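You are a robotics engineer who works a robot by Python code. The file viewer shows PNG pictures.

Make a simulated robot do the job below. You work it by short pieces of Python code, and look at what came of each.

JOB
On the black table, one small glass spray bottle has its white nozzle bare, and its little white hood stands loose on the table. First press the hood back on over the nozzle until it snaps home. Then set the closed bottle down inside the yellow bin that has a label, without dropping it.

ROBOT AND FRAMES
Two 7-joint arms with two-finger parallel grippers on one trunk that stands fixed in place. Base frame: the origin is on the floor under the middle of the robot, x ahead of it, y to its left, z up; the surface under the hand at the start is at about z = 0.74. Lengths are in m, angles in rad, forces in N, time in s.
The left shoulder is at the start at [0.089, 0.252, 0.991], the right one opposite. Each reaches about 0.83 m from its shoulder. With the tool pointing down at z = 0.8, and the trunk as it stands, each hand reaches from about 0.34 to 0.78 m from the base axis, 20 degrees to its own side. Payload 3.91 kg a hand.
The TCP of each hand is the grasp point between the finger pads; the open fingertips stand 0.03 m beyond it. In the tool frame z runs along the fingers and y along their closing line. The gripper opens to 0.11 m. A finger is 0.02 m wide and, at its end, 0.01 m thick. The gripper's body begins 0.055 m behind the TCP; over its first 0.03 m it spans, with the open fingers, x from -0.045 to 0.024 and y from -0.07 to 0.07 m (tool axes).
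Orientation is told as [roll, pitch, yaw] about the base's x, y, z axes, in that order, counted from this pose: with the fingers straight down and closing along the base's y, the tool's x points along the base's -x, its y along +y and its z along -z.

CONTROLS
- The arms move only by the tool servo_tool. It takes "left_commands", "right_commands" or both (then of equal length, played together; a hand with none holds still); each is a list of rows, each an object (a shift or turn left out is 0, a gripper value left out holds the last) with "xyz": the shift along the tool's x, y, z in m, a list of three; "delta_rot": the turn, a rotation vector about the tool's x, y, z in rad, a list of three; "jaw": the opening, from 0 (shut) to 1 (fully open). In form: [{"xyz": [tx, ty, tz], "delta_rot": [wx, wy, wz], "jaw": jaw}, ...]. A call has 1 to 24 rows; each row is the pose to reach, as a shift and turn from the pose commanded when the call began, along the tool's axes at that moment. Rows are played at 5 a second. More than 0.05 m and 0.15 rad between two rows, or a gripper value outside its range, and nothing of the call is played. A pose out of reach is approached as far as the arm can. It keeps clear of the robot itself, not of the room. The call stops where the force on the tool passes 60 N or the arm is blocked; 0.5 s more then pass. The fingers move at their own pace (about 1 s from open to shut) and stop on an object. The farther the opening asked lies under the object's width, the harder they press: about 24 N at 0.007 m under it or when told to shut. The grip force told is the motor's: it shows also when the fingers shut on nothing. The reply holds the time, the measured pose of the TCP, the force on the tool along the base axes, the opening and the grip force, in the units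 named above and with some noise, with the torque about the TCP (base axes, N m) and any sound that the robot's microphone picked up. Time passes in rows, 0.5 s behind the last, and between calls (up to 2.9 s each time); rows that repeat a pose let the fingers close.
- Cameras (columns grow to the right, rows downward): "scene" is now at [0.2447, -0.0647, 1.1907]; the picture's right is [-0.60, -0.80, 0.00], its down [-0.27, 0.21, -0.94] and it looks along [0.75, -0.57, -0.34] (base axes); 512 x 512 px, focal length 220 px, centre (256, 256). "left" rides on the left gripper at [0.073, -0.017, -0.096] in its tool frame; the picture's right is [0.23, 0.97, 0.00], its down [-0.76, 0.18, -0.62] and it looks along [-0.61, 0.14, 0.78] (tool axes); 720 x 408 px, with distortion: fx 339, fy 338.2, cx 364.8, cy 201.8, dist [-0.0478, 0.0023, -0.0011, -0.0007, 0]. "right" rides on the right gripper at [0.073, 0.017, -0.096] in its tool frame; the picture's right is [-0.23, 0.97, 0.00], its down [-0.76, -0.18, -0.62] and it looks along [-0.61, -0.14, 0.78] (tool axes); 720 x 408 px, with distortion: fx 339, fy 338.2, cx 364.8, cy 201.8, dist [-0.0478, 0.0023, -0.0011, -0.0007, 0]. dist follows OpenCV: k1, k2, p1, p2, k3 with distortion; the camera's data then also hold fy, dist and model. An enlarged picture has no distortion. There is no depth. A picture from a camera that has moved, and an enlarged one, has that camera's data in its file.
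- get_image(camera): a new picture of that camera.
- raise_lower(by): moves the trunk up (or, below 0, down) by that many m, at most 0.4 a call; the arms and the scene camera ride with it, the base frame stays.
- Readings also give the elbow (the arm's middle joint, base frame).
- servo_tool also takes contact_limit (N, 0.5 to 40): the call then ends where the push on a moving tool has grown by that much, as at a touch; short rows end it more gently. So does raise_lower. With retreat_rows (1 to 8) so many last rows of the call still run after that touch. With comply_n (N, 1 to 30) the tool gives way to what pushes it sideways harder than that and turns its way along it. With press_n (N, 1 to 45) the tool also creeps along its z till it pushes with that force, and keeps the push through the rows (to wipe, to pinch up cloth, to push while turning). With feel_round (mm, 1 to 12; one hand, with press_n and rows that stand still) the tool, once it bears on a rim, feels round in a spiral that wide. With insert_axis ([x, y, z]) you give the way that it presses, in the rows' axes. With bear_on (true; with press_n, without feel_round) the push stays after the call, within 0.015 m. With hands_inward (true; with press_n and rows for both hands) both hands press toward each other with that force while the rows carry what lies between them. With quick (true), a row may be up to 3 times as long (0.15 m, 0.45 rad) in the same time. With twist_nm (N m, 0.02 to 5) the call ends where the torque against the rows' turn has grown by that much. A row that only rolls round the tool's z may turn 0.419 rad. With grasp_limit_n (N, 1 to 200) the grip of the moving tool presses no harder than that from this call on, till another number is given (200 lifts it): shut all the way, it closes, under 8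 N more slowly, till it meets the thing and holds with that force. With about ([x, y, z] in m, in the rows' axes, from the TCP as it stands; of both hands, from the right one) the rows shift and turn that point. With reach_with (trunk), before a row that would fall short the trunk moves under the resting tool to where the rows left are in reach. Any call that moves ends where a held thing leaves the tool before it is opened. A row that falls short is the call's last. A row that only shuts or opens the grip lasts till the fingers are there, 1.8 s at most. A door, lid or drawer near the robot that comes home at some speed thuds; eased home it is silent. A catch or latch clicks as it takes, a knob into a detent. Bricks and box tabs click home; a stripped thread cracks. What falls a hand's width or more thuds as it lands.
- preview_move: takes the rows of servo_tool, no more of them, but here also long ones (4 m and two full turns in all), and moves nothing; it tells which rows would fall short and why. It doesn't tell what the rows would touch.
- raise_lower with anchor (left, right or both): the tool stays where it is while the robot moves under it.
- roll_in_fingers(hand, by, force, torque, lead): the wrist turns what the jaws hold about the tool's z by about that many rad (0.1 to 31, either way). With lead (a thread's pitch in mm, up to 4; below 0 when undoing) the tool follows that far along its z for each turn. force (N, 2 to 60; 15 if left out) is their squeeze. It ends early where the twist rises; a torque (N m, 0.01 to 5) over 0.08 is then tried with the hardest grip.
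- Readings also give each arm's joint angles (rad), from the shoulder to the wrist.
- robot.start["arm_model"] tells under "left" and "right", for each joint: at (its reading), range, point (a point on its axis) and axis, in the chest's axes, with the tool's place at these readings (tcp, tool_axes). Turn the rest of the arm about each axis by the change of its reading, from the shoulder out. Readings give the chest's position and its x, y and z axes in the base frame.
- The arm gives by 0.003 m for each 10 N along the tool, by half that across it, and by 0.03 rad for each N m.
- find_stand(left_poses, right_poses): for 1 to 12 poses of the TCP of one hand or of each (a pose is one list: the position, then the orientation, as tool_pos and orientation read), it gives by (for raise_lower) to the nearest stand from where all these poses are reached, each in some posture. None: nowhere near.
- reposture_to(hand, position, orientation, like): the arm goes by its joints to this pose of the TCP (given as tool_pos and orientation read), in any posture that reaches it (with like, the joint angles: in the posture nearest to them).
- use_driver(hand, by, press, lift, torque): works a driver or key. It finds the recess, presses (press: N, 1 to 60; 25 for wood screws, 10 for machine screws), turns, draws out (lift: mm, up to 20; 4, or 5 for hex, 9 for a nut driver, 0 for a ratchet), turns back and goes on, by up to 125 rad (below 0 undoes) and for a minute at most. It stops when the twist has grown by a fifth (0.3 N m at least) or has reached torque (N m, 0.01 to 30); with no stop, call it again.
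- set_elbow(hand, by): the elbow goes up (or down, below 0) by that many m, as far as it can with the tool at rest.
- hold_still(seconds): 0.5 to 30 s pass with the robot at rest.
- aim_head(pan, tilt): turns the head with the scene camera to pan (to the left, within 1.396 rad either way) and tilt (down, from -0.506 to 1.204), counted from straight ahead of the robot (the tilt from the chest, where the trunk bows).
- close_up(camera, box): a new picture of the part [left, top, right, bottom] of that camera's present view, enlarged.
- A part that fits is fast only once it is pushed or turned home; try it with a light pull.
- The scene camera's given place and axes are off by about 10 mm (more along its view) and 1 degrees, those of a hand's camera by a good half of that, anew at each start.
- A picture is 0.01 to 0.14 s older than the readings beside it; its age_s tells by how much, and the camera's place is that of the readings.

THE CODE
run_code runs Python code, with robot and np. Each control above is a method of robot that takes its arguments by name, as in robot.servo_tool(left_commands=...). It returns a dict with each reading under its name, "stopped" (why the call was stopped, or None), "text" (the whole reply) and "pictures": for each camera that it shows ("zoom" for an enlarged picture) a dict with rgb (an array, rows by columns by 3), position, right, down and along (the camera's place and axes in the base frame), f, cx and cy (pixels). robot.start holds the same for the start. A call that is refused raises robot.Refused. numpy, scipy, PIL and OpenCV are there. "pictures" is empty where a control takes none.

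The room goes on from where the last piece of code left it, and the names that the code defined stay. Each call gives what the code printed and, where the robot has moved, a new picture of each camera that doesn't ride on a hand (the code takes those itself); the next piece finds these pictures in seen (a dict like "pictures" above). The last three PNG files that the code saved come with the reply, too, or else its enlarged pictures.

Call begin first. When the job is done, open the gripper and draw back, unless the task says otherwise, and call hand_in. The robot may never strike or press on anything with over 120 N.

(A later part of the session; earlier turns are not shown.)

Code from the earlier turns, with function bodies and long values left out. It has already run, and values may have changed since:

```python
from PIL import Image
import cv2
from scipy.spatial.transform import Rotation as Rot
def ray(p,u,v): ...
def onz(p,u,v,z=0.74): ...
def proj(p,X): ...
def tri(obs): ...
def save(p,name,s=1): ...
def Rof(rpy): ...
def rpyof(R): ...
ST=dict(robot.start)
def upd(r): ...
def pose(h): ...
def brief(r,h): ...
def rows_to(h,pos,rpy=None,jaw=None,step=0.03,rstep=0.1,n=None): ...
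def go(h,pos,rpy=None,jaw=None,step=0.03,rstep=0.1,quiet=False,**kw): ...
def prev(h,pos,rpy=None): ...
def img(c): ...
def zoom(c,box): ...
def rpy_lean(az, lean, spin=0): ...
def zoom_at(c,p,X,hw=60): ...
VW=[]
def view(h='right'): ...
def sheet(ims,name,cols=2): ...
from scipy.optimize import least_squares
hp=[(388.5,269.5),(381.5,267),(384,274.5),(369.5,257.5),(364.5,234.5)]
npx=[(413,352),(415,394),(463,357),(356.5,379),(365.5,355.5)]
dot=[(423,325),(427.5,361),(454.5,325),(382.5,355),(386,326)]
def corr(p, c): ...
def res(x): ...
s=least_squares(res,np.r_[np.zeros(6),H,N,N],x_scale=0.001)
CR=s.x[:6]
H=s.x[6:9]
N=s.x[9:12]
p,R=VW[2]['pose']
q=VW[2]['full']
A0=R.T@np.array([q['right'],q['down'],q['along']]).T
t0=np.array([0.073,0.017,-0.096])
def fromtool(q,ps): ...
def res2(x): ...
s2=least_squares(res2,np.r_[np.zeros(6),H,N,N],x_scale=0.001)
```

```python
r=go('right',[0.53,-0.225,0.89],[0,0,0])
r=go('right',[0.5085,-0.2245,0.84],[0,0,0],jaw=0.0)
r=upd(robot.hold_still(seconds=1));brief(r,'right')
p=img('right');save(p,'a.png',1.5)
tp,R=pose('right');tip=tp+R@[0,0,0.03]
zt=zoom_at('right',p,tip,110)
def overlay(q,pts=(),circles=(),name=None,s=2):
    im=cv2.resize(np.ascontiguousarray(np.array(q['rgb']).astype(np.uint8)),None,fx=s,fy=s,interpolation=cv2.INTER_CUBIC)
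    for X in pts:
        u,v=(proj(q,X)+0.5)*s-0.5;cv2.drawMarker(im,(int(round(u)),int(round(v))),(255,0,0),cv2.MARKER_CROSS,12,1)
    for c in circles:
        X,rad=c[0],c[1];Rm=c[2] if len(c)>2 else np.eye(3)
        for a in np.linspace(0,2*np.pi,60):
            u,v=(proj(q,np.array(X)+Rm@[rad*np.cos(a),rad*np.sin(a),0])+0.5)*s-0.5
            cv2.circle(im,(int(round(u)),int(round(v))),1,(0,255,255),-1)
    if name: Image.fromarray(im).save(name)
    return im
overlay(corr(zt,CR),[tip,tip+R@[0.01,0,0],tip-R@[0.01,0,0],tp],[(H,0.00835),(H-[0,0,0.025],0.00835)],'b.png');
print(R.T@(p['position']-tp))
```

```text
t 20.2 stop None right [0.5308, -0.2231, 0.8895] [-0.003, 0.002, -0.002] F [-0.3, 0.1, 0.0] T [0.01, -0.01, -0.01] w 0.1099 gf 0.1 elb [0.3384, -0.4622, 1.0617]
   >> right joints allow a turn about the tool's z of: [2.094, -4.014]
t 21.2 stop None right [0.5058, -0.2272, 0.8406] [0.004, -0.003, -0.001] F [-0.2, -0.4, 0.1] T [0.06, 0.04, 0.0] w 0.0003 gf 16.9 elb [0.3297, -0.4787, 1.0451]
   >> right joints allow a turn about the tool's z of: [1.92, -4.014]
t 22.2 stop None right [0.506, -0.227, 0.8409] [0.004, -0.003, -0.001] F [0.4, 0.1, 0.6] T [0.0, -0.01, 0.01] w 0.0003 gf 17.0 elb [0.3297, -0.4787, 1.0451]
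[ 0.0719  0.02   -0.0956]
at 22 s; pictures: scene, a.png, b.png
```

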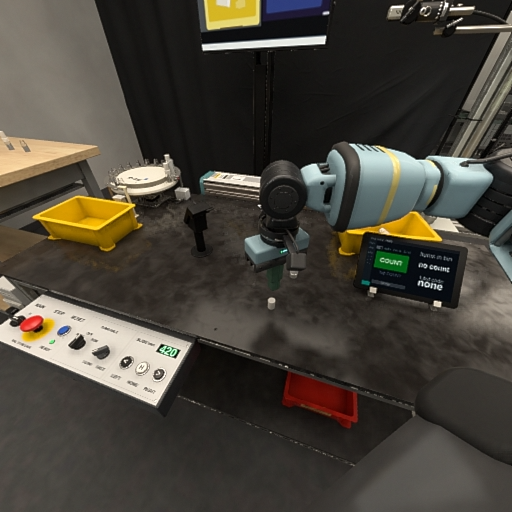

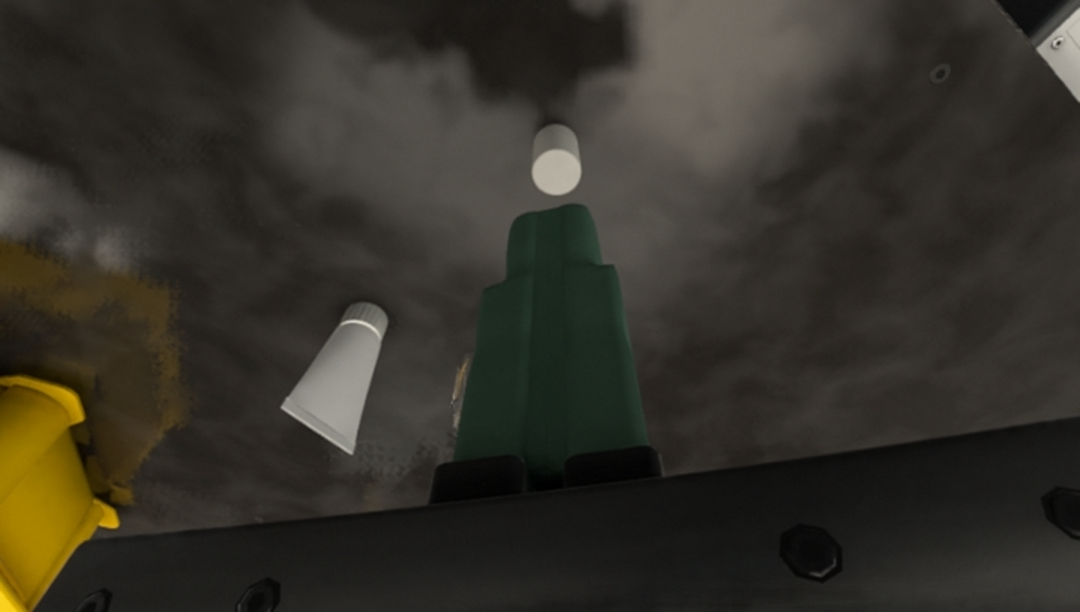

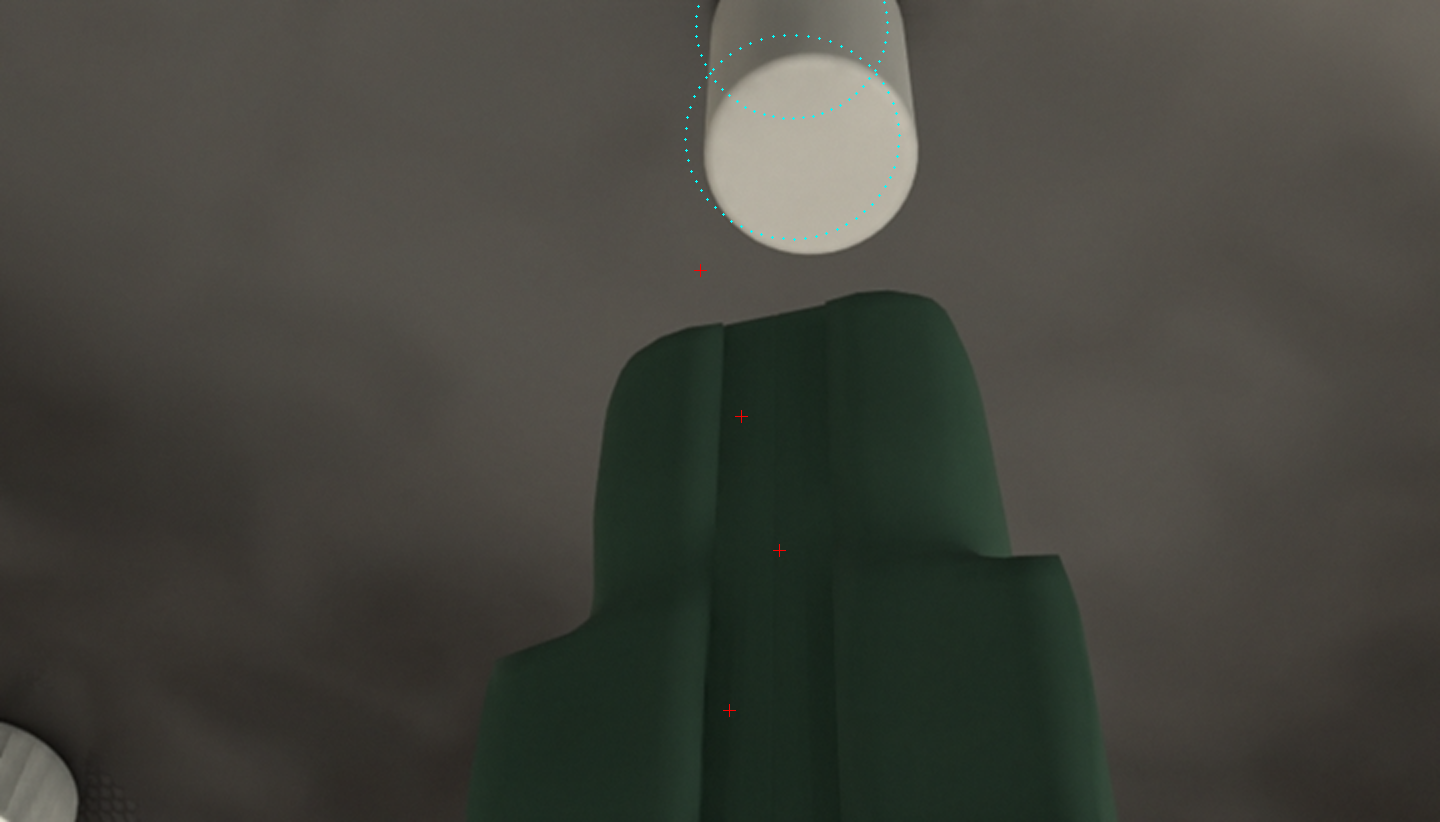

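```python
V5=dict(full=p,pose=pose('right'),H=zoom_at('right',p,H-[0,0,0.01]))
def jaw(h,j,n=1,**kw):
    r=upd(robot.servo_tool(**{h+'_commands':[dict(jaw=j)]*n},**kw));brief(r,h);return r
jaw('right',0.7,2)
p=img('right');tp,R=pose('right');wA=ST['right_grip_width']
zA=[zoom_at('right',p,tp+R@[0,sg*wA/2,0.02],80) for sg in(-1,1)]
jaw('right',0.3,2)
p=img('right');tp,R=pose('right');wB=ST['right_grip_width']
zB=[zoom_at('right',p,tp+R@[0,sg*wB/2,0.02],80) for sg in(-1,1)]
def br(q,g=0.55): return (255*(np.array(q['rgb'])/255.)**g).astype(np.uint8)
sheet([br(q) for q in zA+zB],'a.png')
```

```text
t 23.4 stop None right [0.5061, -0.227, 0.8409] [0.006, 0.002, -0.002] F [-0.6, -0.3, 0.6] T [-0.03, 0.0, 0.02] w 0.0772 gf 0.0 elb [0.3297, -0.4787, 1.0451]
   >> right joints allow a turn about the tool's z of: [1.92, -4.014]
t 24.4 stop None right [0.5061, -0.227, 0.841] [0.006, 0.002, -0.002] F [0.7, -0.4, 0.4] T [0.01, 0.04, -0.01] w 0.0324 gf 0.1 elb [0.3297, -0.4787, 1.0451]
   >> right joints allow a turn about the tool's z of: [1.92, -4.014]
at 24 s; pictures: scene, a.png
```

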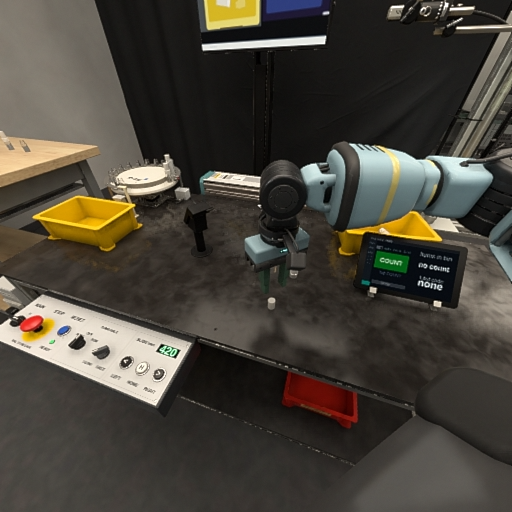

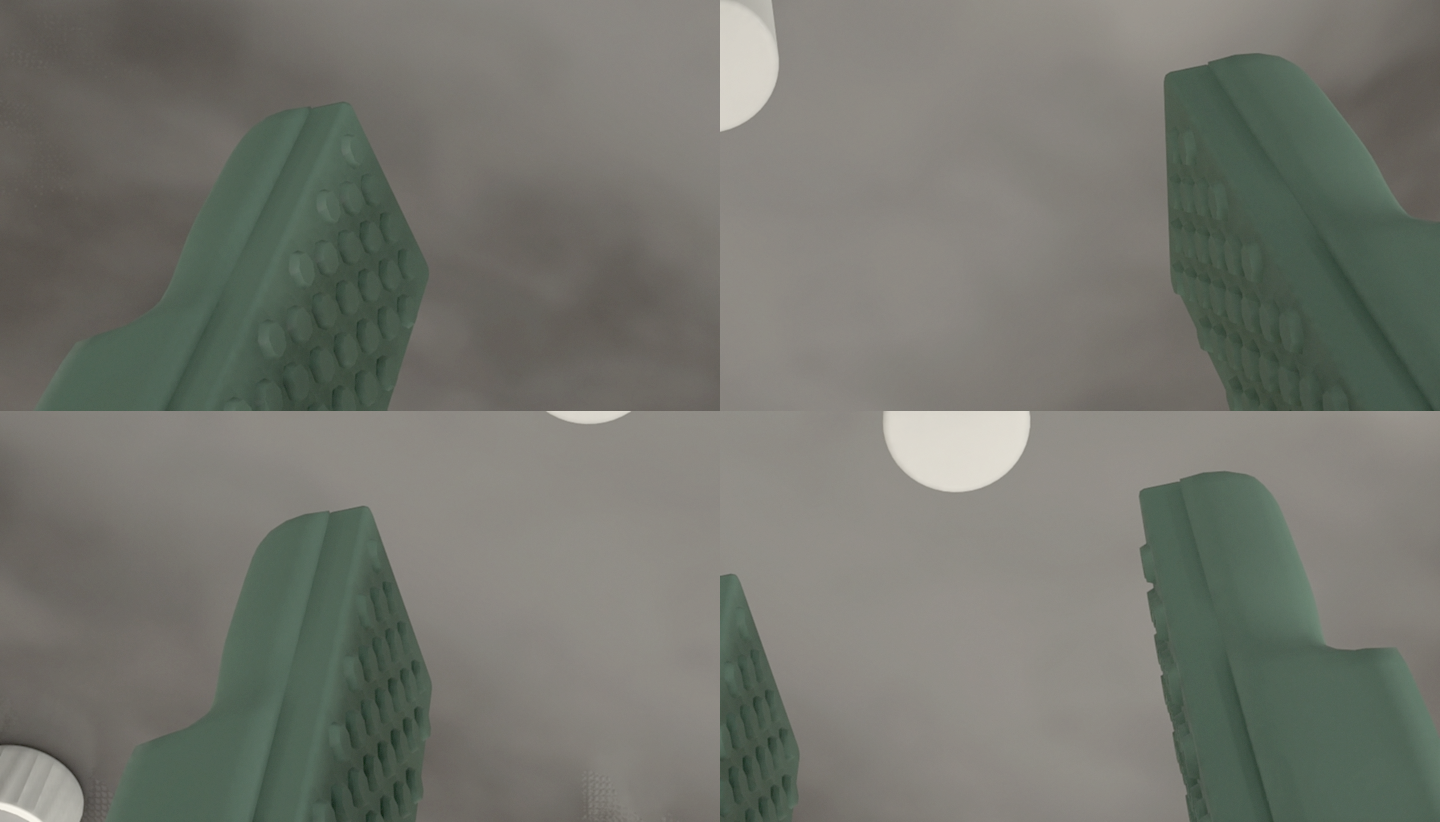

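```python
Anom=np.array([[-0.23,0.97,0],[-0.76,-0.18,-0.62],[-0.61,-0.14,0.78]]).T
As=[];ts=[]
for d in VW+[V5]:
    p_,R_=d['pose'];q=d['full'];As.append(R_.T@np.array([q['right'],q['down'],q['along']]).T);ts.append(R_.T@(q['position']-p_))
Am=Rot.from_matrix(np.array(As)).mean().as_matrix();print(Am.T,np.mean(ts,0))
def intool(q,c):
    q=dict(q);q['position']=np.array([0.073,0.017,-0.096])+c[:3];q['right'],q['down'],q['along']=(Am@Rot.from_rotvec(c[3:6]).as_matrix()).T;return q
obs=[(zA[0],1,-wA/2,(348,101)),(zA[0],-1,-wA/2,(430,270)),(zA[1],1,wA/2,(444,73)),(zA[1],-1,wA/2,(452,290)),(zB[0],1,-wB/2,(369,94)),(zB[0],-1,-wB/2,(432,275)),(zB[1],1,wB/2,(419,78)),(zt,1,0,(387.5,157))]
def res3(x):
    out=[]
    for q,sx,y,uv in obs: out+=list(proj(intool(q,x),[sx*x[6],y+np.sign(y)*x[7],0.03])-uv)
    return np.r_[np.array(out)/2,x[:3]/0.006,x[3:6]/0.01,x[7]/0.001]
s3=least_squares(res3,np.r_[np.zeros(6),0.009,0],x_scale=0.001)
print(s3.x,np.round(s3.fun[:16]*2,1));print(np.sqrt(np.diag(np.linalg.inv(s3.jac.T@s3.jac))))
print('shift in cam axes',Am.T@s3.x[:3])
CT=s3.x[:6]
save(V5['H'],'a.png',2)
```

```text
[[-0.228   0.9737 -0.0001]
 [-0.7616 -0.1784 -0.623 ]
 [-0.6066 -0.1419  0.7822]] [ 0.0726  0.0191 -0.0956]
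[-0.0046 -0.0025  0.0133 -0.0008 -0.0065 -0.0122  0.01    0.001 ] [-0.2 -3.8  1.3  3.2  1.1  3.3 -1.  -5.9 -1.4 -2.   0.5  2.9 -0.3  1.9
  0.2  0.4]
[0.0011 0.0009 0.0009 0.0087 0.0064 0.0026 0.0001 0.0002]
shift in cam axes [-0.0014 -0.0043  0.0136]
at 24 s; pictures: a.png
```

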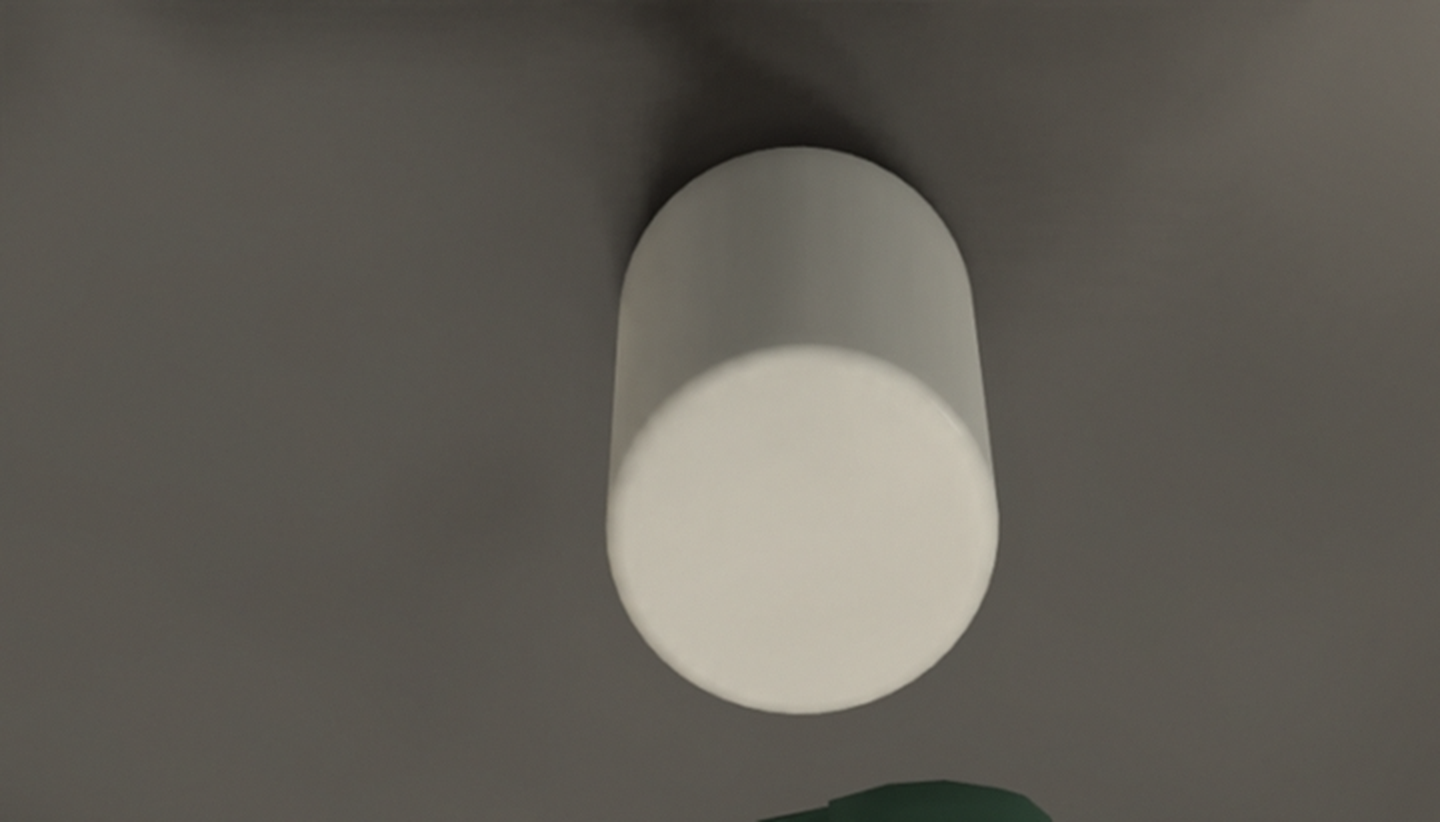

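```python
def world(q,ps,c,dl=np.zeros(6)):
    p,R=ps;p=p+dl[:3];R=Rot.from_rotvec(dl[3:]).as_matrix()@R
    q=intool(q,c);q['position']=p+R@q['position']
    for k in('right','down','along'): q[k]=R@q[k]
    return q
AV=VW+[V5];hp6=hp+[(401.5,264.5)];hw6=[135,178.5,153,159,140.5,196]
def width(q,X,rad):
    u=[proj(q,X+[rad*np.cos(a),rad*np.sin(a),0])[0] for a in np.linspace(0,2*np.pi,48,endpoint=False)]
    return max(u)-min(u)
def res4(x):
    c=x[:6];out=[]
    for q,sx,y,uv in obs: out+=list((proj(intool(q,c),[sx*0.01,y+np.sign(y)*x[6],0.03])-uv)/3)
    for i,d in enumerate(AV):
        dl=x[17+6*i:23+6*i]
        q=world(d['H'],d['pose'],c,dl)
        out+=list((proj(q,x[7:10])-hp6[i])/1)
        out.append((width(q,x[7:10],x[16])-hw6[i])/0.8)
        if i<5:
            q=world(d['N'],d['pose'],c,dl)
            out+=list((proj(q,x[10:13])-npx[i])/1.5);out+=list((proj(q,x[13:16])-dot[i])/0.7)
        out+=list(dl[:3]/0.001)+list(dl[3:]/0.003)
    return np.r_[out,c[:3]/0.008,c[3:]/0.01]
s4=least_squares(res4,np.r_[CT,0.001,H,N,N,0.00835,np.zeros(36)],x_scale=0.001)
print(s4.x[:17],s4.cost);print(s4.x[17:].reshape(6,6))
print(np.sqrt(np.diag(np.linalg.inv(s4.jac.T@s4.jac)))[:17])
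CT=s4.x[:6];H=s4.x[7:10];N=s4.x[10:13];rH=s4.x[16]
dl=s4.x[-6:];p5,R5=V5['pose'];print('hood top in tool',(Rot.from_rotvec(dl[3:]).as_matrix()@R5).T@(H-p5-dl[:3]))
q=world(V5['H'],V5['pose'],CT,dl)
overlay(q,[],[(H,rH),(H-[0,0,0.025],rH),(H-[0,0,0.022],rH)],'a.png');
```

```text
[-0.0047 -0.0033  0.0128  0.003  -0.001  -0.0109  0.001   0.5092 -0.2269
  0.7611  0.6475 -0.2479  0.8058  0.6433 -0.2451  0.8031  0.0084] 11.45963136886329
[[ 0.0002 -0.0004 -0.0004 -0.0006  0.0003 -0.0002]
 [-0.0004  0.0002  0.0001  0.0003  0.0003 -0.0003]
 [ 0.0004 -0.0001 -0.0002  0.0002 -0.0008 -0.0009]
 [-0.0012  0.0008 -0.0005  0.0006  0.0018  0.0014]
 [ 0.0004 -0.0005  0.0012 -0.0009 -0.0008  0.0004]
 [ 0.0005  0.     -0.0002 -0.     -0.0004  0.    ]]
[0.0008 0.0007 0.0009 0.006  0.005  0.0029 0.0002 0.0008 0.0006 0.0018
 0.0016 0.0008 0.0018 0.0015 0.0008 0.0017 0.0001]
hood top in tool [-0.0024 -0.0003  0.0796]
at 24 s; pictures: a.png
```

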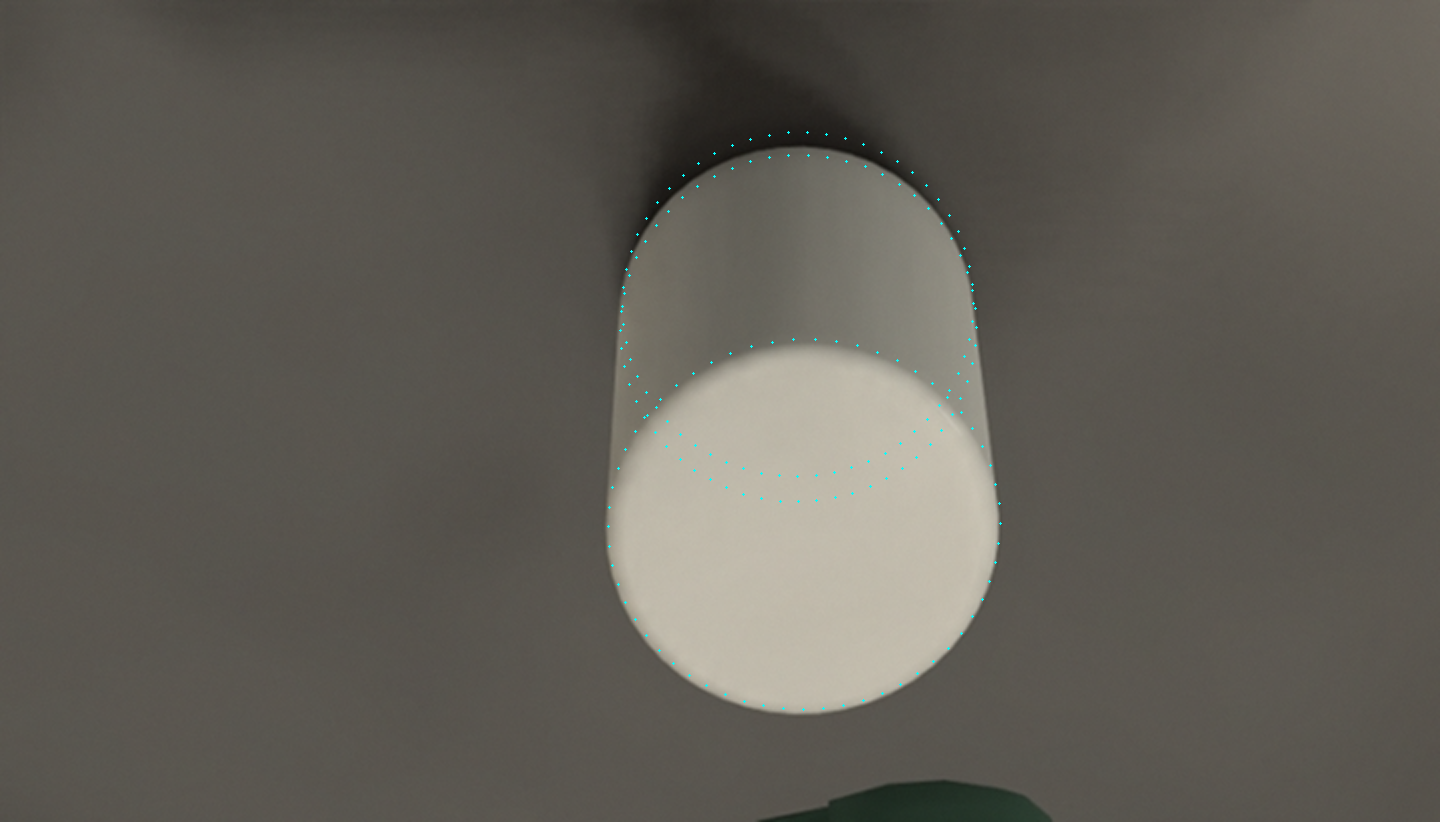

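```python
def rel(h,d,w=(0,0,0),n=None,jaw=None,step=0.015,hold=0,**kw):
    d=np.array(d,float);w=np.array(w,float)
    if n is None:n=max(1,int(np.ceil(max(np.linalg.norm(d)/step,np.linalg.norm(w)/0.1))))
    rows=[dict(xyz=(d*i/n).tolist(),delta_rot=(w*i/n).tolist()) for i in range(1,n+1)]
    rows+=[dict(rows[-1]) for _ in range(hold)]
    if jaw is not None:
        for x in rows:x['jaw']=jaw
    r=upd(robot.servo_tool(**{h+'_commands':rows},**kw));brief(r,h);return r
def zoomT(X,hw=80):
    p=img('right');return intool(zoom_at('right',intool(p,CT),X,hw),CT)
r=rel('right',[-0.0024,-0.0003,0.045],hold=1)
Ht=np.array([0,0,0.0346])
q=zoomT(Ht+[0,0,0.005],120)
overlay(q,[[0.01,0.0172,0.03],[0.01,-0.0172,0.03],[-0.01,-0.0172,0.03]],[(Ht,rH),(Ht+[0,0,0.023],rH)],'a.png');
```

```text
t 25.7 stop None right [0.5104, -0.2264, 0.7971] [0.006, 0.002, -0.004] F [0.3, -0.4, 0.0] T [0.02, -0.02, -0.03] w 0.0324 gf 0.1 elb [0.3349, -0.4794, 1.0256]
   >> right joints allow a turn about the tool's z of: [1.92, -4.014]
at 26 s; pictures: scene, a.png
```

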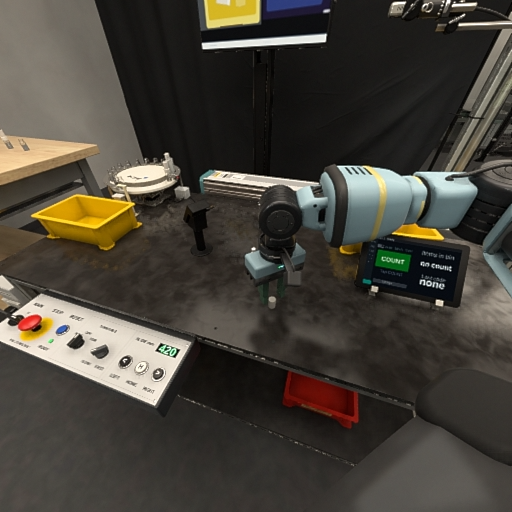

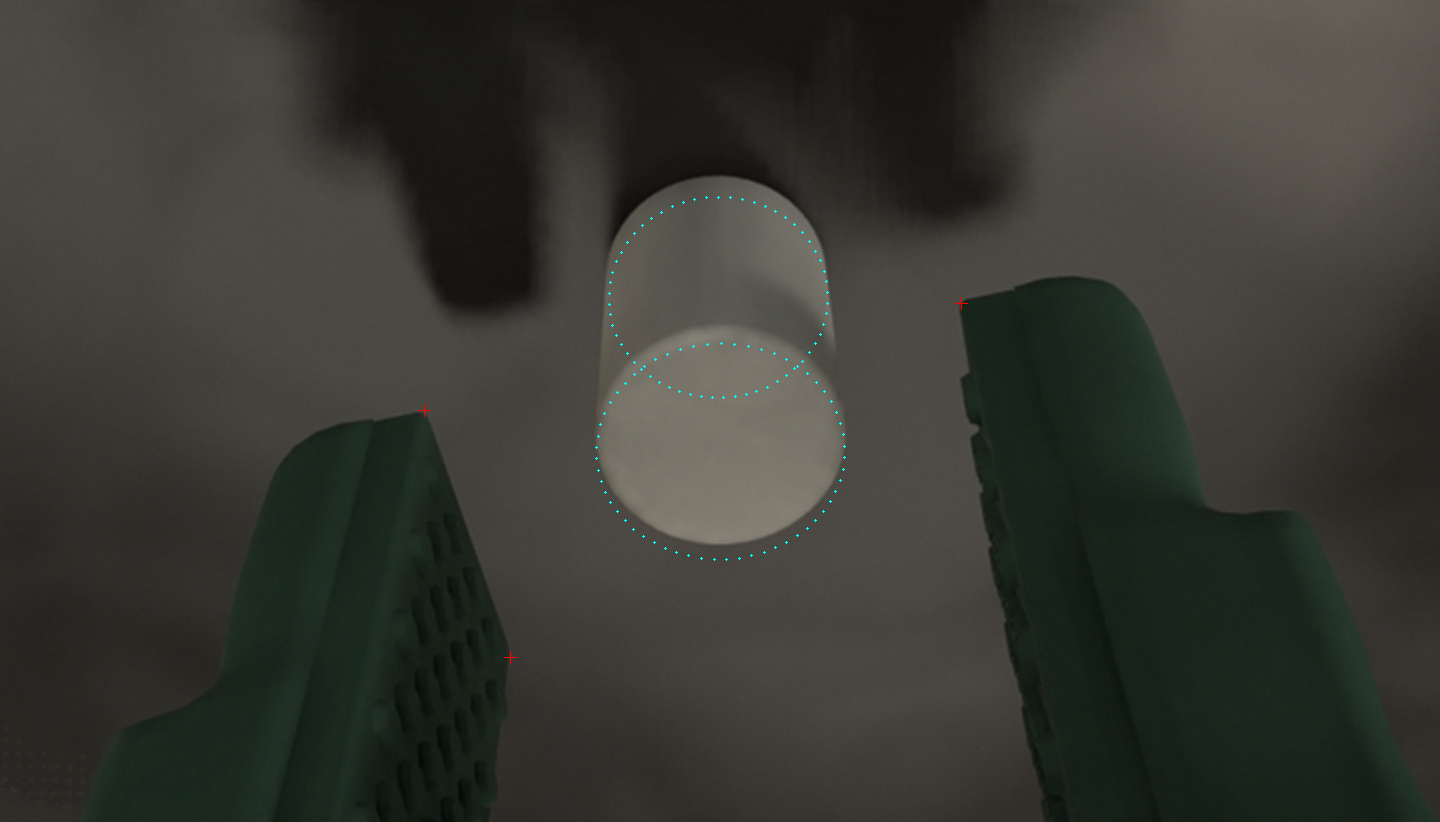

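```python
r=rel('right',[0.0012,0,0.020],hold=1,contact_limit=5)
Ht=np.array([0,0,0.0150])
q=zoomT(Ht+[0,0,0.005],120)
i1=overlay(q,[],[(Ht,rH),(Ht+[0,0,0.0235],rH)],s=1);
if not r['stopped']:
    r=jaw('right',0.0,2,grasp_limit_n=15)
    r=upd(robot.hold_still(seconds=0.5));brief(r,'right')
q=zoomT(Ht+[0,0,0.005],120)
i2=overlay(q,[],[(Ht,rH),(Ht+[0,0,0.0235],rH)],s=1);
sheet([i1,i2],'a.png')
```

```text
t 26.9 stop None right [0.5091, -0.225, 0.7752] [0.006, 0.002, -0.002] F [0.0, 0.5, -0.1] T [0.03, 0.02, -0.01] w 0.0324 gf 0.0 elb [0.3353, -0.4775, 1.0178]
   >> right joints allow a turn about the tool's z of: [1.92, -4.014]
t 28.1 stop None right [0.5091, -0.2249, 0.7752] [0.006, 0.002, -0.002] F [0.1, 0.0, -1.1] T [-0.01, 0.02, 0.0] w 0.0159 gf 14.2 elb [0.3352, -0.4772, 1.015]
   >> right joints allow a turn about the tool's z of: [1.92, -4.014]
t 28.6 stop None right [0.5091, -0.2249, 0.7752] [0.006, 0.002, -0.002] F [0.7, 0.8, -0.3] T [0.01, 0.03, 0.03] w 0.0158 gf 13.9 elb [0.3352, -0.4772, 1.015]
at 29 s; pictures: scene, a.png
```

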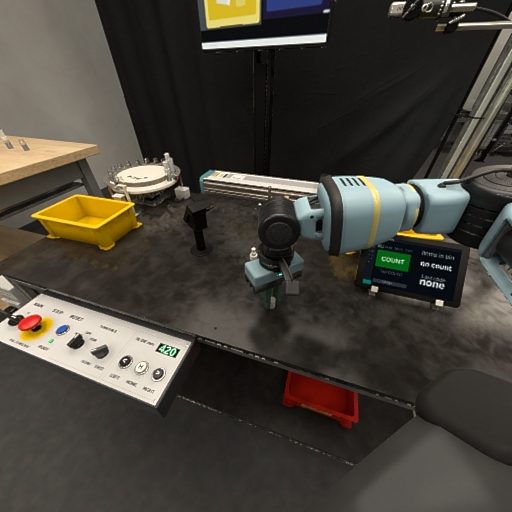

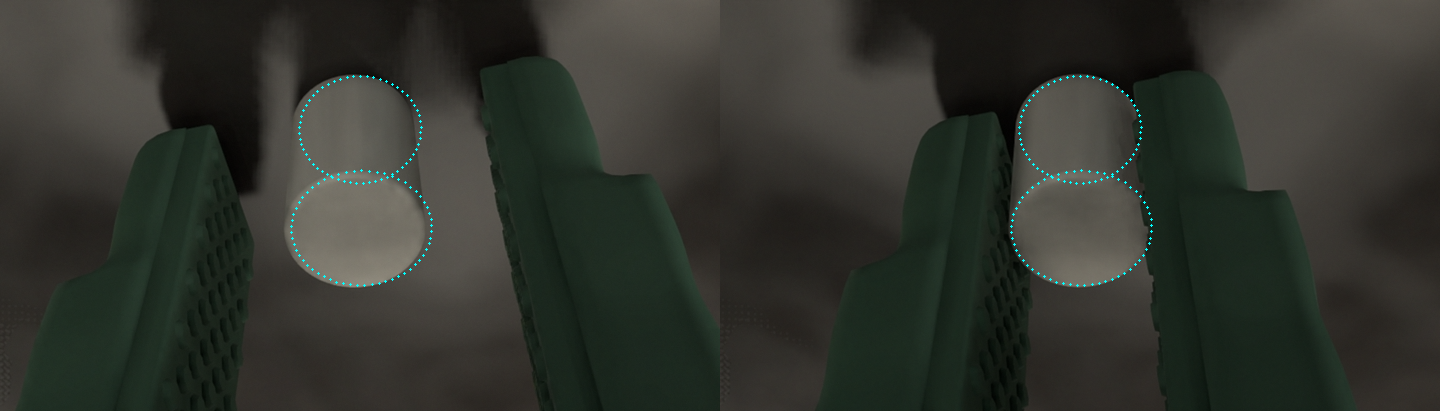

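```python
r=rel('right',[0,0,-0.105],step=0.02)
r=go('right',[N[0],N[1],0.872],[0,0,0],step=0.02)
r=upd(robot.hold_still(seconds=0.5));brief(r,'right')
q=zoomT(np.array([0,0,0.055]),130)
tp,R=pose('right');Nt=R.T@(N-tp);print(Nt)
overlay(q,[Nt],[(Ht,rH),(Ht+[0,0,0.0235],rH),(Nt,0.0053)],'a.png');
for lean in (0.4,0.6,0.8):
  for P in ([0.60,-0.10,0.86],[0.58,-0.12,0.84]):
    o=rpy_lean(-1.3,lean);print(lean,P,o);prev('left',P,o)
```

```text
t 30.3 stop None right [0.5096, -0.2256, 0.8806] [0.006, 0.002, -0.002] F [-0.9, -0.6, 0.4] T [0.0, 0.0, 0.01] w 0.0158 gf 13.8 elb [0.3252, -0.4759, 1.0573]
   >> right joints allow a turn about the tool's z of: [1.92, -4.014]
t 32.6 stop None right [0.6424, -0.2468, 0.8723] [-0.002, -0.005, -0.003] F [-0.1, 1.4, 0.4] T [0.0, -0.01, 0.0] w 0.0158 gf 14.4 elb [0.3842, -0.4099, 1.0273]
   >> right hand out of reach, approached as far as the arm can: row 8 (row 8: joint 2 at its end (1 is at the shoulder); short by 0.004 m and 0.0 rad)
   >> right joints allow a turn about the tool's z of: [2.269, -3.665]
t 33.1 stop None right [0.642, -0.2467, 0.8727] [-0.002, -0.005, -0.003] F [0.5, 0.0, -0.2] T [-0.02, -0.02, -0.02] w 0.0158 gf 14.2 elb [0.3842, -0.4099, 1.0273]
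[-0.0052 -0.0011  0.067 ]
0.4 [0.6, -0.1, 0.86] [ 0.  -0.4 -1.3]
every row is in reach
0.4 [0.58, -0.12, 0.84] [ 0.  -0.4 -1.3]
every row is in reach
0.6 [0.6, -0.1, 0.86] [ 0.  -0.6 -1.3]
every row is in reach
0.6 [0.58, -0.12, 0.84] [ 0.  -0.6 -1.3]
every row is in reach
0.8 [0.6, -0.1, 0.86] [-0.  -0.8 -1.3]
every row is in reach
0.8 [0.58, -0.12, 0.84] [-0.  -0.8 -1.3]
every row is in reach
at 33 s; pictures: scene, a.png
```

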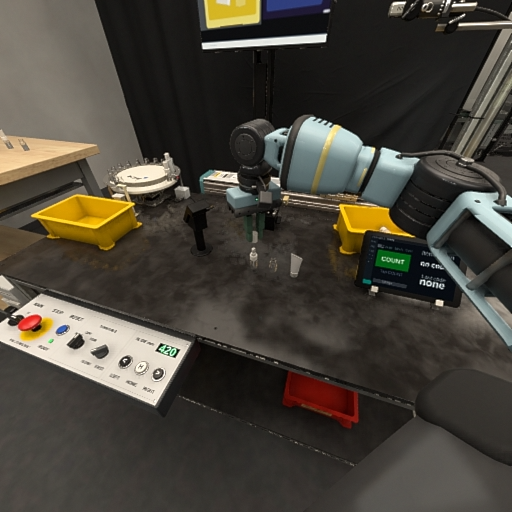

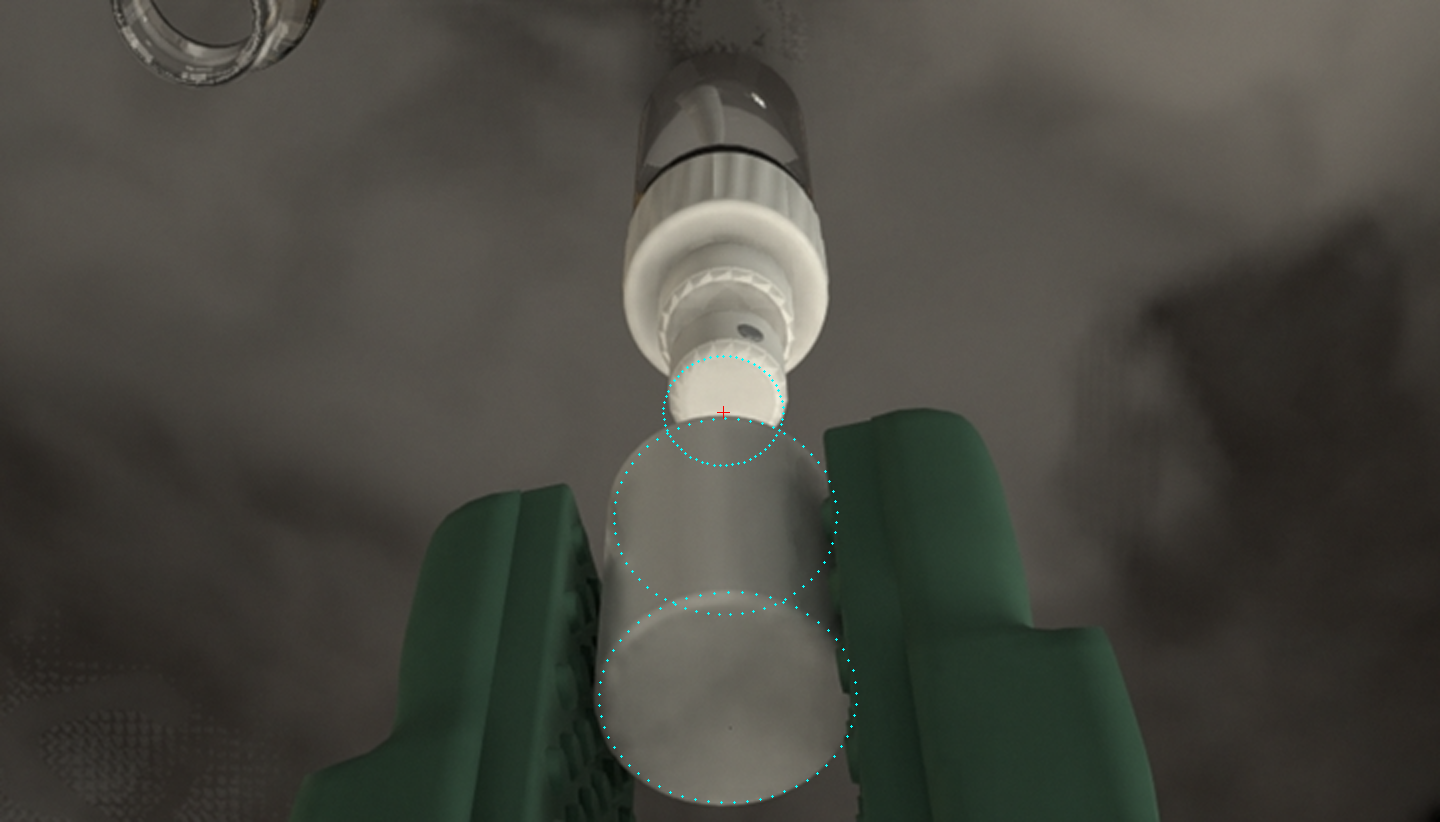

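```python
print(ST['text'])
prev('right',[0.68,-0.248,0.872],[0,0,0])
prev('right',[0.66,-0.248,0.83],[0,0,0])
print(robot.find_stand(right_poses=[[0.68,-0.248,0.872,0,0,0],[0.68,-0.248,0.80,0,0,0]])['text'])
print(robot.find_stand(right_poses=[[0.65,-0.248,0.872,0,0,0],[0.65,-0.248,0.80,0,0,0]])['text'])
```

```text
t: 33.1
left_tool_pos: [0.4489, 0.1465, 1.0994]
left_orientation: [0.001, -0.001, 0.001]
left_ft_force: [-0.1, -0.5, -0.3]
left_mean force: [0.4, -0.24, 0.57]
left_wrist_torque: [-0.02, 0.01, -0.01]
left_grip_width: 0.1103
left_gripper_force: 0.1
left_joint angles: [2.735, 0.55, -1.347, 1.649, 2.108, -1.998, 1.272]
left_elbow: [0.343, 0.4015, 1.1488]
right_tool_pos: [0.642, -0.2467, 0.8727]
right_orientation: [-0.002, -0.005, -0.003]
right_ft_force: [0.5, 0.0, -0.2]
right_mean force: [-0.03, 0.05, -0.48]
right_wrist_torque: [-0.02, -0.02, -0.02]
right_grip_width: 0.0158
right_gripper_force: 14.2
right_joint angles: [-0.824, 2.559, 1.593, 1.236, 1.628, -1.681, 0.658]
right_elbow: [0.3842, -0.4099, 1.0273]
trunk travel left (down, up): [-0.25, 0.264]
chest position: [0.0735, 0.0001, 1.0019]
chest axes: [[0.8069, 0.0, -0.5908], [0.0, 1.0, 0.0], [0.5908, 0.0, 0.8069]]
head pan, tilt: [-0.499, 0.698]
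right hand would fall short: row 1, 2, 3, 4, 5, 6, 7, 8 (row 1: joint 2 at its end (1 is at the shoulder); short by 0.004 m and 0.0 rad; another posture of the arm reaches the last pose; with reach_with the robot looks for a place from which the rows are in reach)
right hand would fall short: row 2, 3, 4, 5, 6, 7, 8 (row 2: joint 2 at its end (1 is at the shoulder); short by 0.006 m and 0.0 rad; another posture of the arm reaches the last pose; with reach_with the robot looks for a place from which the rows are in reach)
by: -0.1
by: -0.1
at 33 s; pictures: scene
```

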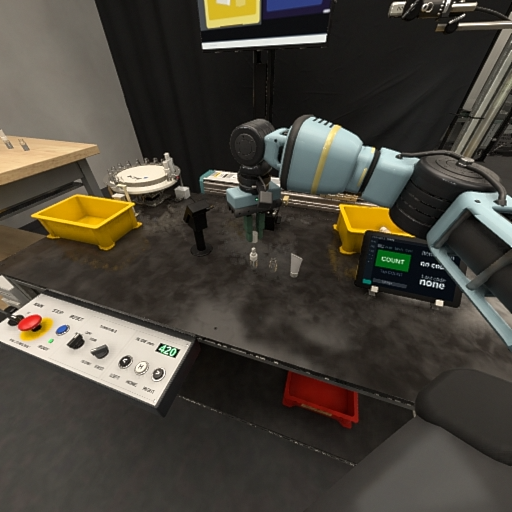

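```python
r=go('right',[0.61,-0.248,0.91],[0,0,0],step=0.02)
r=upd(robot.raise_lower(by=-0.05,anchor='right'));print(r['text'])
prev('right',[0.68,-0.248,0.872],[0,0,0])
prev('right',[0.66,-0.248,0.872],[0,0,0])
```

```text
t 35.2 stop None right [0.611, -0.2508, 0.9108] [0.004, 0.002, -0.002] F [-0.2, -0.8, 0.6] T [-0.03, 0.0, -0.04] w 0.0158 gf 14.1 elb [0.3675, -0.4311, 1.0497]
   >> right joints allow a turn about the tool's z of: [2.269, -3.665]
t: 36.7
left_tool_pos: [0.449, 0.1491, 1.0501]
left_orientation: [0.001, -0.001, 0.001]
left_ft_force: [0.6, 0.4, 0.2]
left_wrist_torque: [0.02, 0.02, 0.0]
left_grip_width: 0.1103
left_gripper_force: 0.0
left_joint angles: [2.765, 0.562, -1.314, 1.691, 2.115, -2.007, 1.309]
left_elbow: [0.355, 0.4037, 1.0972]
right_tool_pos: [0.612, -0.2496, 0.9102]
right_orientation: [0.004, 0.002, -0.002]
right_ft_force: [0.5, -0.2, 0.2]
right_wrist_torque: [0.01, 0.02, 0.0]
right_grip_width: 0.0158
right_gripper_force: 14.3
right_joint angles: [-0.62, 2.496, 1.613, 1.358, 1.749, -1.817, 0.74]
right_elbow: [0.3702, -0.4279, 1.0244]
trunk travel left (down, up): [-0.2, 0.314]
chest position: [0.0855, 0.0004, 0.9566]
chest axes: [[0.7791, 0.0, -0.6269], [0.0, 1.0, 0.0], [0.6269, 0.0, 0.7791]]
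head pan, tilt: [-0.499, 0.698]
right hand would fall short: row 4, 5, 6, 7, 8 (row 4: joint 2 at its end (1 is at the shoulder); short by 0.006 m and 0.0 rad; another posture of the arm reaches the last pose; with reach_with the robot looks for a place from which the rows are in reach)
right hand would fall short: row 6, 7, 8 (row 6: joint 2 at its end (1 is at the shoulder); short by 0.008 m and 0.0 rad; another posture of the arm reaches the last pose; with reach_with the robot looks for a place from which the rows are in reach)
at 37 s; pictures: scene
```

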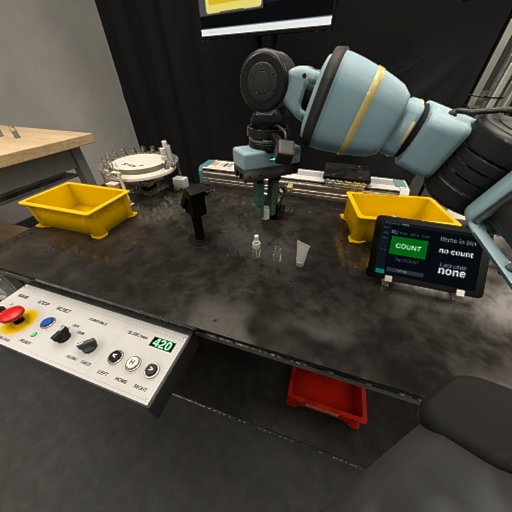

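```python
r=go('right',[0.56,-0.27,0.98],[0,0,0],step=0.025)
r=upd(robot.raise_lower(by=0.05,anchor='right'));brief(r,'right');print(r['right_joint angles'],r['chest position'],r['chest axes'])
AM=robot.start['arm_model']
def fk(h,q,full=False):
    m=AM[h];T=np.eye(4);pts=[]
    for i in range(7):
        pts.append((T@np.r_[m['point'][i],1])[:3])
        a=np.array(m['axis'][i]);a=a/np.linalg.norm(a);P=np.array(m['point'][i])
        Rm=Rot.from_rotvec(a*(q[i]-m['at'][i])).as_matrix();M=np.eye(4);M[:3,:3]=Rm;M[:3,3]=P-Rm@P
        T=T@M
    C=np.array(CH_A).T;c=np.array(CH_P)
    p=c+C@(T@np.r_[m['tcp'],1])[:3];R=C@T[:3,:3]@np.array(m['tool_axes']).T
    if full:return p,R,np.array([c+C@x for x in pts])
    return p,R
CH_A=ST['chest axes'];CH_P=ST['chest position']
print(fk('right',ST['right_joint angles'],True))
def ik(h,P,rpy,q0,w=0.01):
    lo,hi=np.array(AM[h]['range']).T
    Rt=Rof(rpy)
    def f(q):
        p,R=fk(h,q);return np.r_[(p-P)*10,Rot.from_matrix(R.T@Rt).as_rotvec(),w*(q-q0)]
    s=least_squares(f,np.clip(q0,lo+0.01,hi-0.01),bounds=(lo,hi));return s.x,np.linalg.norm(s.fun[:6])
qa=np.array(ST['right_joint angles'])
for P in ([0.56,-0.27,0.98],[0.45,-0.33,1.0],[0.40,-0.38,1.02],[0.36,-0.42,1.02]):
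    q1,e1=ik('right',P,[0,0,0],qa)
    q2,e2=ik('right',P,[0,0,0],np.array([q1[0]+np.pi,np.pi-q1[1],q1[2]-np.pi,*q1[3:]]))
    print(P,q1,round(e1,3),q2,round(e2,3))
    for t in np.linspace(0,1,7):
        p,R,pts=fk('right',q1+(q2-q1)*t,True);print('   ',p,R[:,2],pts[3])
```

```text
t 38.1 stop None right [0.5601, -0.2699, 0.9794] [-0.006, 0.005, 0.007] F [-0.1, -0.1, -0.1] T [0.01, 0.04, -0.01] w 0.0158 gf 14.3 elb [0.3308, -0.4515, 1.0756]
   >> right joints allow a turn about the tool's z of: [2.443, -3.665]
t 39.5 stop None right [0.5604, -0.2696, 0.98] [-0.006, 0.005, 0.007] F [-0.6, 0.1, -0.4] T [0.02, 0.0, 0.01] w 0.0158 gf 13.9 elb [0.3234, -0.4582, 1.1139]
[-0.433, 2.395, 1.354, 1.52, 1.93, -1.731, 0.752] [0.0743, 0.0014, 1.002] [[0.8066, 0.0, -0.5911], [0.0, 1.0, 0.0], [0.5911, 0.0, 0.8066]]
(array([ 0.5618, -0.2684,  0.9792]), array([[-0.9999, -0.0083, -0.0058],
       [-0.0083,  0.9999, -0.0065],
       [ 0.0059, -0.0065, -0.9999]]), array([[ 0.0904, -0.1806,  0.9902],
       [ 0.0904, -0.2506,  0.9902],
       [ 0.1546, -0.3184,  1.0257],
       [ 0.3247, -0.4551,  1.1125],
       [ 0.4133, -0.4096,  1.1377],
       [ 0.5629, -0.2672,  1.1692],
       [ 0.5626, -0.2676,  1.1142]]))
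[0.56, -0.27, 0.98] [-0.4297  2.3835  1.3559  1.5318  1.9307 -1.7261  0.7619] 0.0 [ 2.712   0.7581 -1.7857  1.5317  1.9307 -1.7262  0.7619] 0.0
    [ 0.56 -0.27  0.98] [-0.  0. -1.] [ 0.3222 -0.4581  1.1121]
    [ 0.5104 -0.4572  1.0341] [ 0.0928 -0.0716 -0.9931] [ 0.2055 -0.5243  1.1435]
    [ 0.4384 -0.5666  0.9964] [ 0.132   0.0937 -0.9868] [ 0.1205 -0.5688  1.0876]
    [ 0.4371 -0.5581  0.9115] [ 0.1329  0.3538 -0.9258] [ 0.1192 -0.5834  0.9989]
    [ 0.4972 -0.4564  0.8756] [ 0.0332  0.4984 -0.8663] [ 0.195  -0.5658  0.9536]
    [ 0.5459 -0.3347  0.9099] [-0.0705  0.3787 -0.9228] [ 0.2867 -0.521   0.9964]
    [ 0.56 -0.27  0.98] [-0.  0. -1.] [ 0.3222 -0.4581  1.1121]
[0.45, -0.33, 1.0] [-0.2919  2.0509  1.3968  1.9108  1.9902 -1.8475  0.853 ] 0.0 [ 2.8497  1.0907 -1.7447  1.9108  1.9903 -1.8475  0.853 ] 0.0
    [ 0.45 -0.33  1.  ] [-0.  0. -1.] [ 0.2372 -0.5321  1.0944]
    [ 0.4178 -0.4179  1.0134] [ 0.0373 -0.007  -0.9993] [ 0.1575 -0.5593  1.0992]
    [ 0.3902 -0.4647  0.9914] [ 0.0583  0.122  -0.9908] [ 0.1107 -0.5775  1.0564]
    [ 0.3943 -0.4563  0.958 ] [ 0.0543  0.2783 -0.9589] [ 0.1172 -0.5834  1.0038]
    [ 0.421  -0.4071  0.9466] [ 0.0085  0.3423 -0.9395] [ 0.1658 -0.5761  0.9832]
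    [ 0.4435 -0.3522  0.964 ] [-0.0293  0.2441 -0.9693] [ 0.2197 -0.5576  1.0165]
    [ 0.45 -0.33  1.  ] [-0.  0. -1.] [ 0.2372 -0.5321  1.0944]
[0.4, -0.38, 1.02] [-0.2222  1.8767  1.455   1.983   2.0193 -1.9941  0.8031] 0.0 [ 2.9194  1.2649 -1.6866  1.9829  2.0194 -1.9942  0.8032] 0.0
    [ 0.4  -0.38  1.02] [-0.  0. -1.] [ 0.1898 -0.559   1.0721]
    [ 0.3743 -0.4289  1.0233] [ 0.0161  0.0075 -0.9998] [ 0.1369 -0.5716  1.0704]
    [ 0.3578 -0.4548  1.0069] [ 0.0259  0.0984 -0.9948] [ 0.1087 -0.5805  1.0403]
    [ 0.3617 -0.4502  0.9867] [ 0.023   0.1978 -0.98  ] [ 0.1152 -0.5834  1.0071]
    [ 0.3797 -0.4229  0.9805] [ 0.0023  0.2314 -0.9728] [ 0.1472 -0.5798  0.9962]
    [ 0.396  -0.3923  0.9934] [-0.013   0.1602 -0.987 ] [ 0.1808 -0.5709  1.0199]
    [ 0.4  -0.38  1.02] [-0.  0. -1.] [ 0.1898 -0.559   1.072 ]
[0.36, -0.42, 1.02] [ 0.3438  1.7617  0.9065  2.0391  2.0497 -2.0071  0.6894] 0.0 [ 2.9671  1.4742 -1.6382  2.069   2.009  -2.0071  0.7186] 0.133
    [ 0.36 -0.42  1.02] [ 0.0001  0.0001 -1.    ] [ 0.1327 -0.5729  1.0677]
    [ 0.3465 -0.4405  1.0168] [ 0.0231  0.0334 -0.9992] [ 0.1077 -0.578   1.0547]
    [ 0.3404 -0.4495  1.0082] [ 0.0434  0.086  -0.9953] [ 0.097  -0.5817  1.0345]
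    [ 0.3429 -0.4471  1.0005] [ 0.0585  0.1324 -0.9894] [ 0.1008 -0.5835  1.0167]
    [ 0.3508 -0.4368  0.9986] [ 0.0685  0.1514 -0.9861] [ 0.1142 -0.5834  1.0088]
    [ 0.359  -0.4247  1.0043] [ 0.0783  0.1319 -0.9881] [ 0.129  -0.5816  1.0143]
    [ 0.363  -0.4172  1.0162] [ 0.0933  0.0765 -0.9927] [ 0.1366 -0.579   1.0315]
at 39 s; pictures: scene
```

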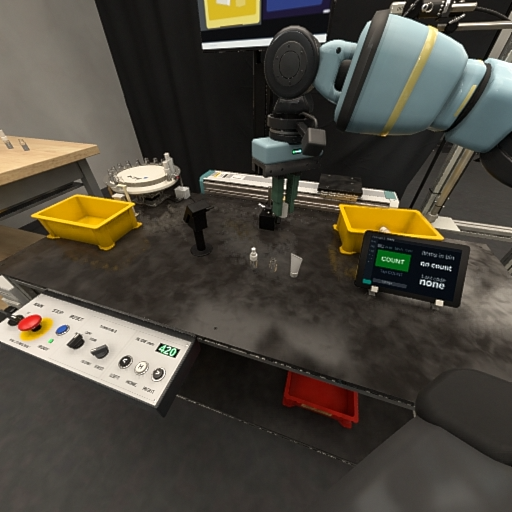

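```python
r=go('right',[0.40,-0.38,1.02],[0,0,0],step=0.03);print(r['right_joint angles'])
try:
    r=upd(robot.reposture_to(hand='right',position=[0.41,-0.37,1.015],orientation=[0,0,0],like=[2.85,1.23,-1.66,1.97,2.0,-1.97,0.81]));brief(r,'right');print(r['right_joint angles'])
except robot.Refused as e: print('refused',e)
q=zoomT(np.array([0,0,0.025]),100)
overlay(q,[],[(Ht,rH),(Ht+[0,0,0.0235],rH)],'a.png',s=1);
```

```text
t 41.3 stop None right [0.4011, -0.3804, 1.0203] [0.002, -0.004, 0.0] F [-0.2, 0.0, 0.2] T [-0.02, -0.01, -0.02] w 0.0158 gf 13.8 elb [0.1818, -0.5588, 1.0839]
   >> right joints allow a turn about the tool's z of: [2.269, -3.84]
[-0.089, 1.887, 1.297, 1.984, 2.035, -1.948, 0.787]
refused it found no way there; nothing moved
at 41 s; pictures: scene, a.png
```

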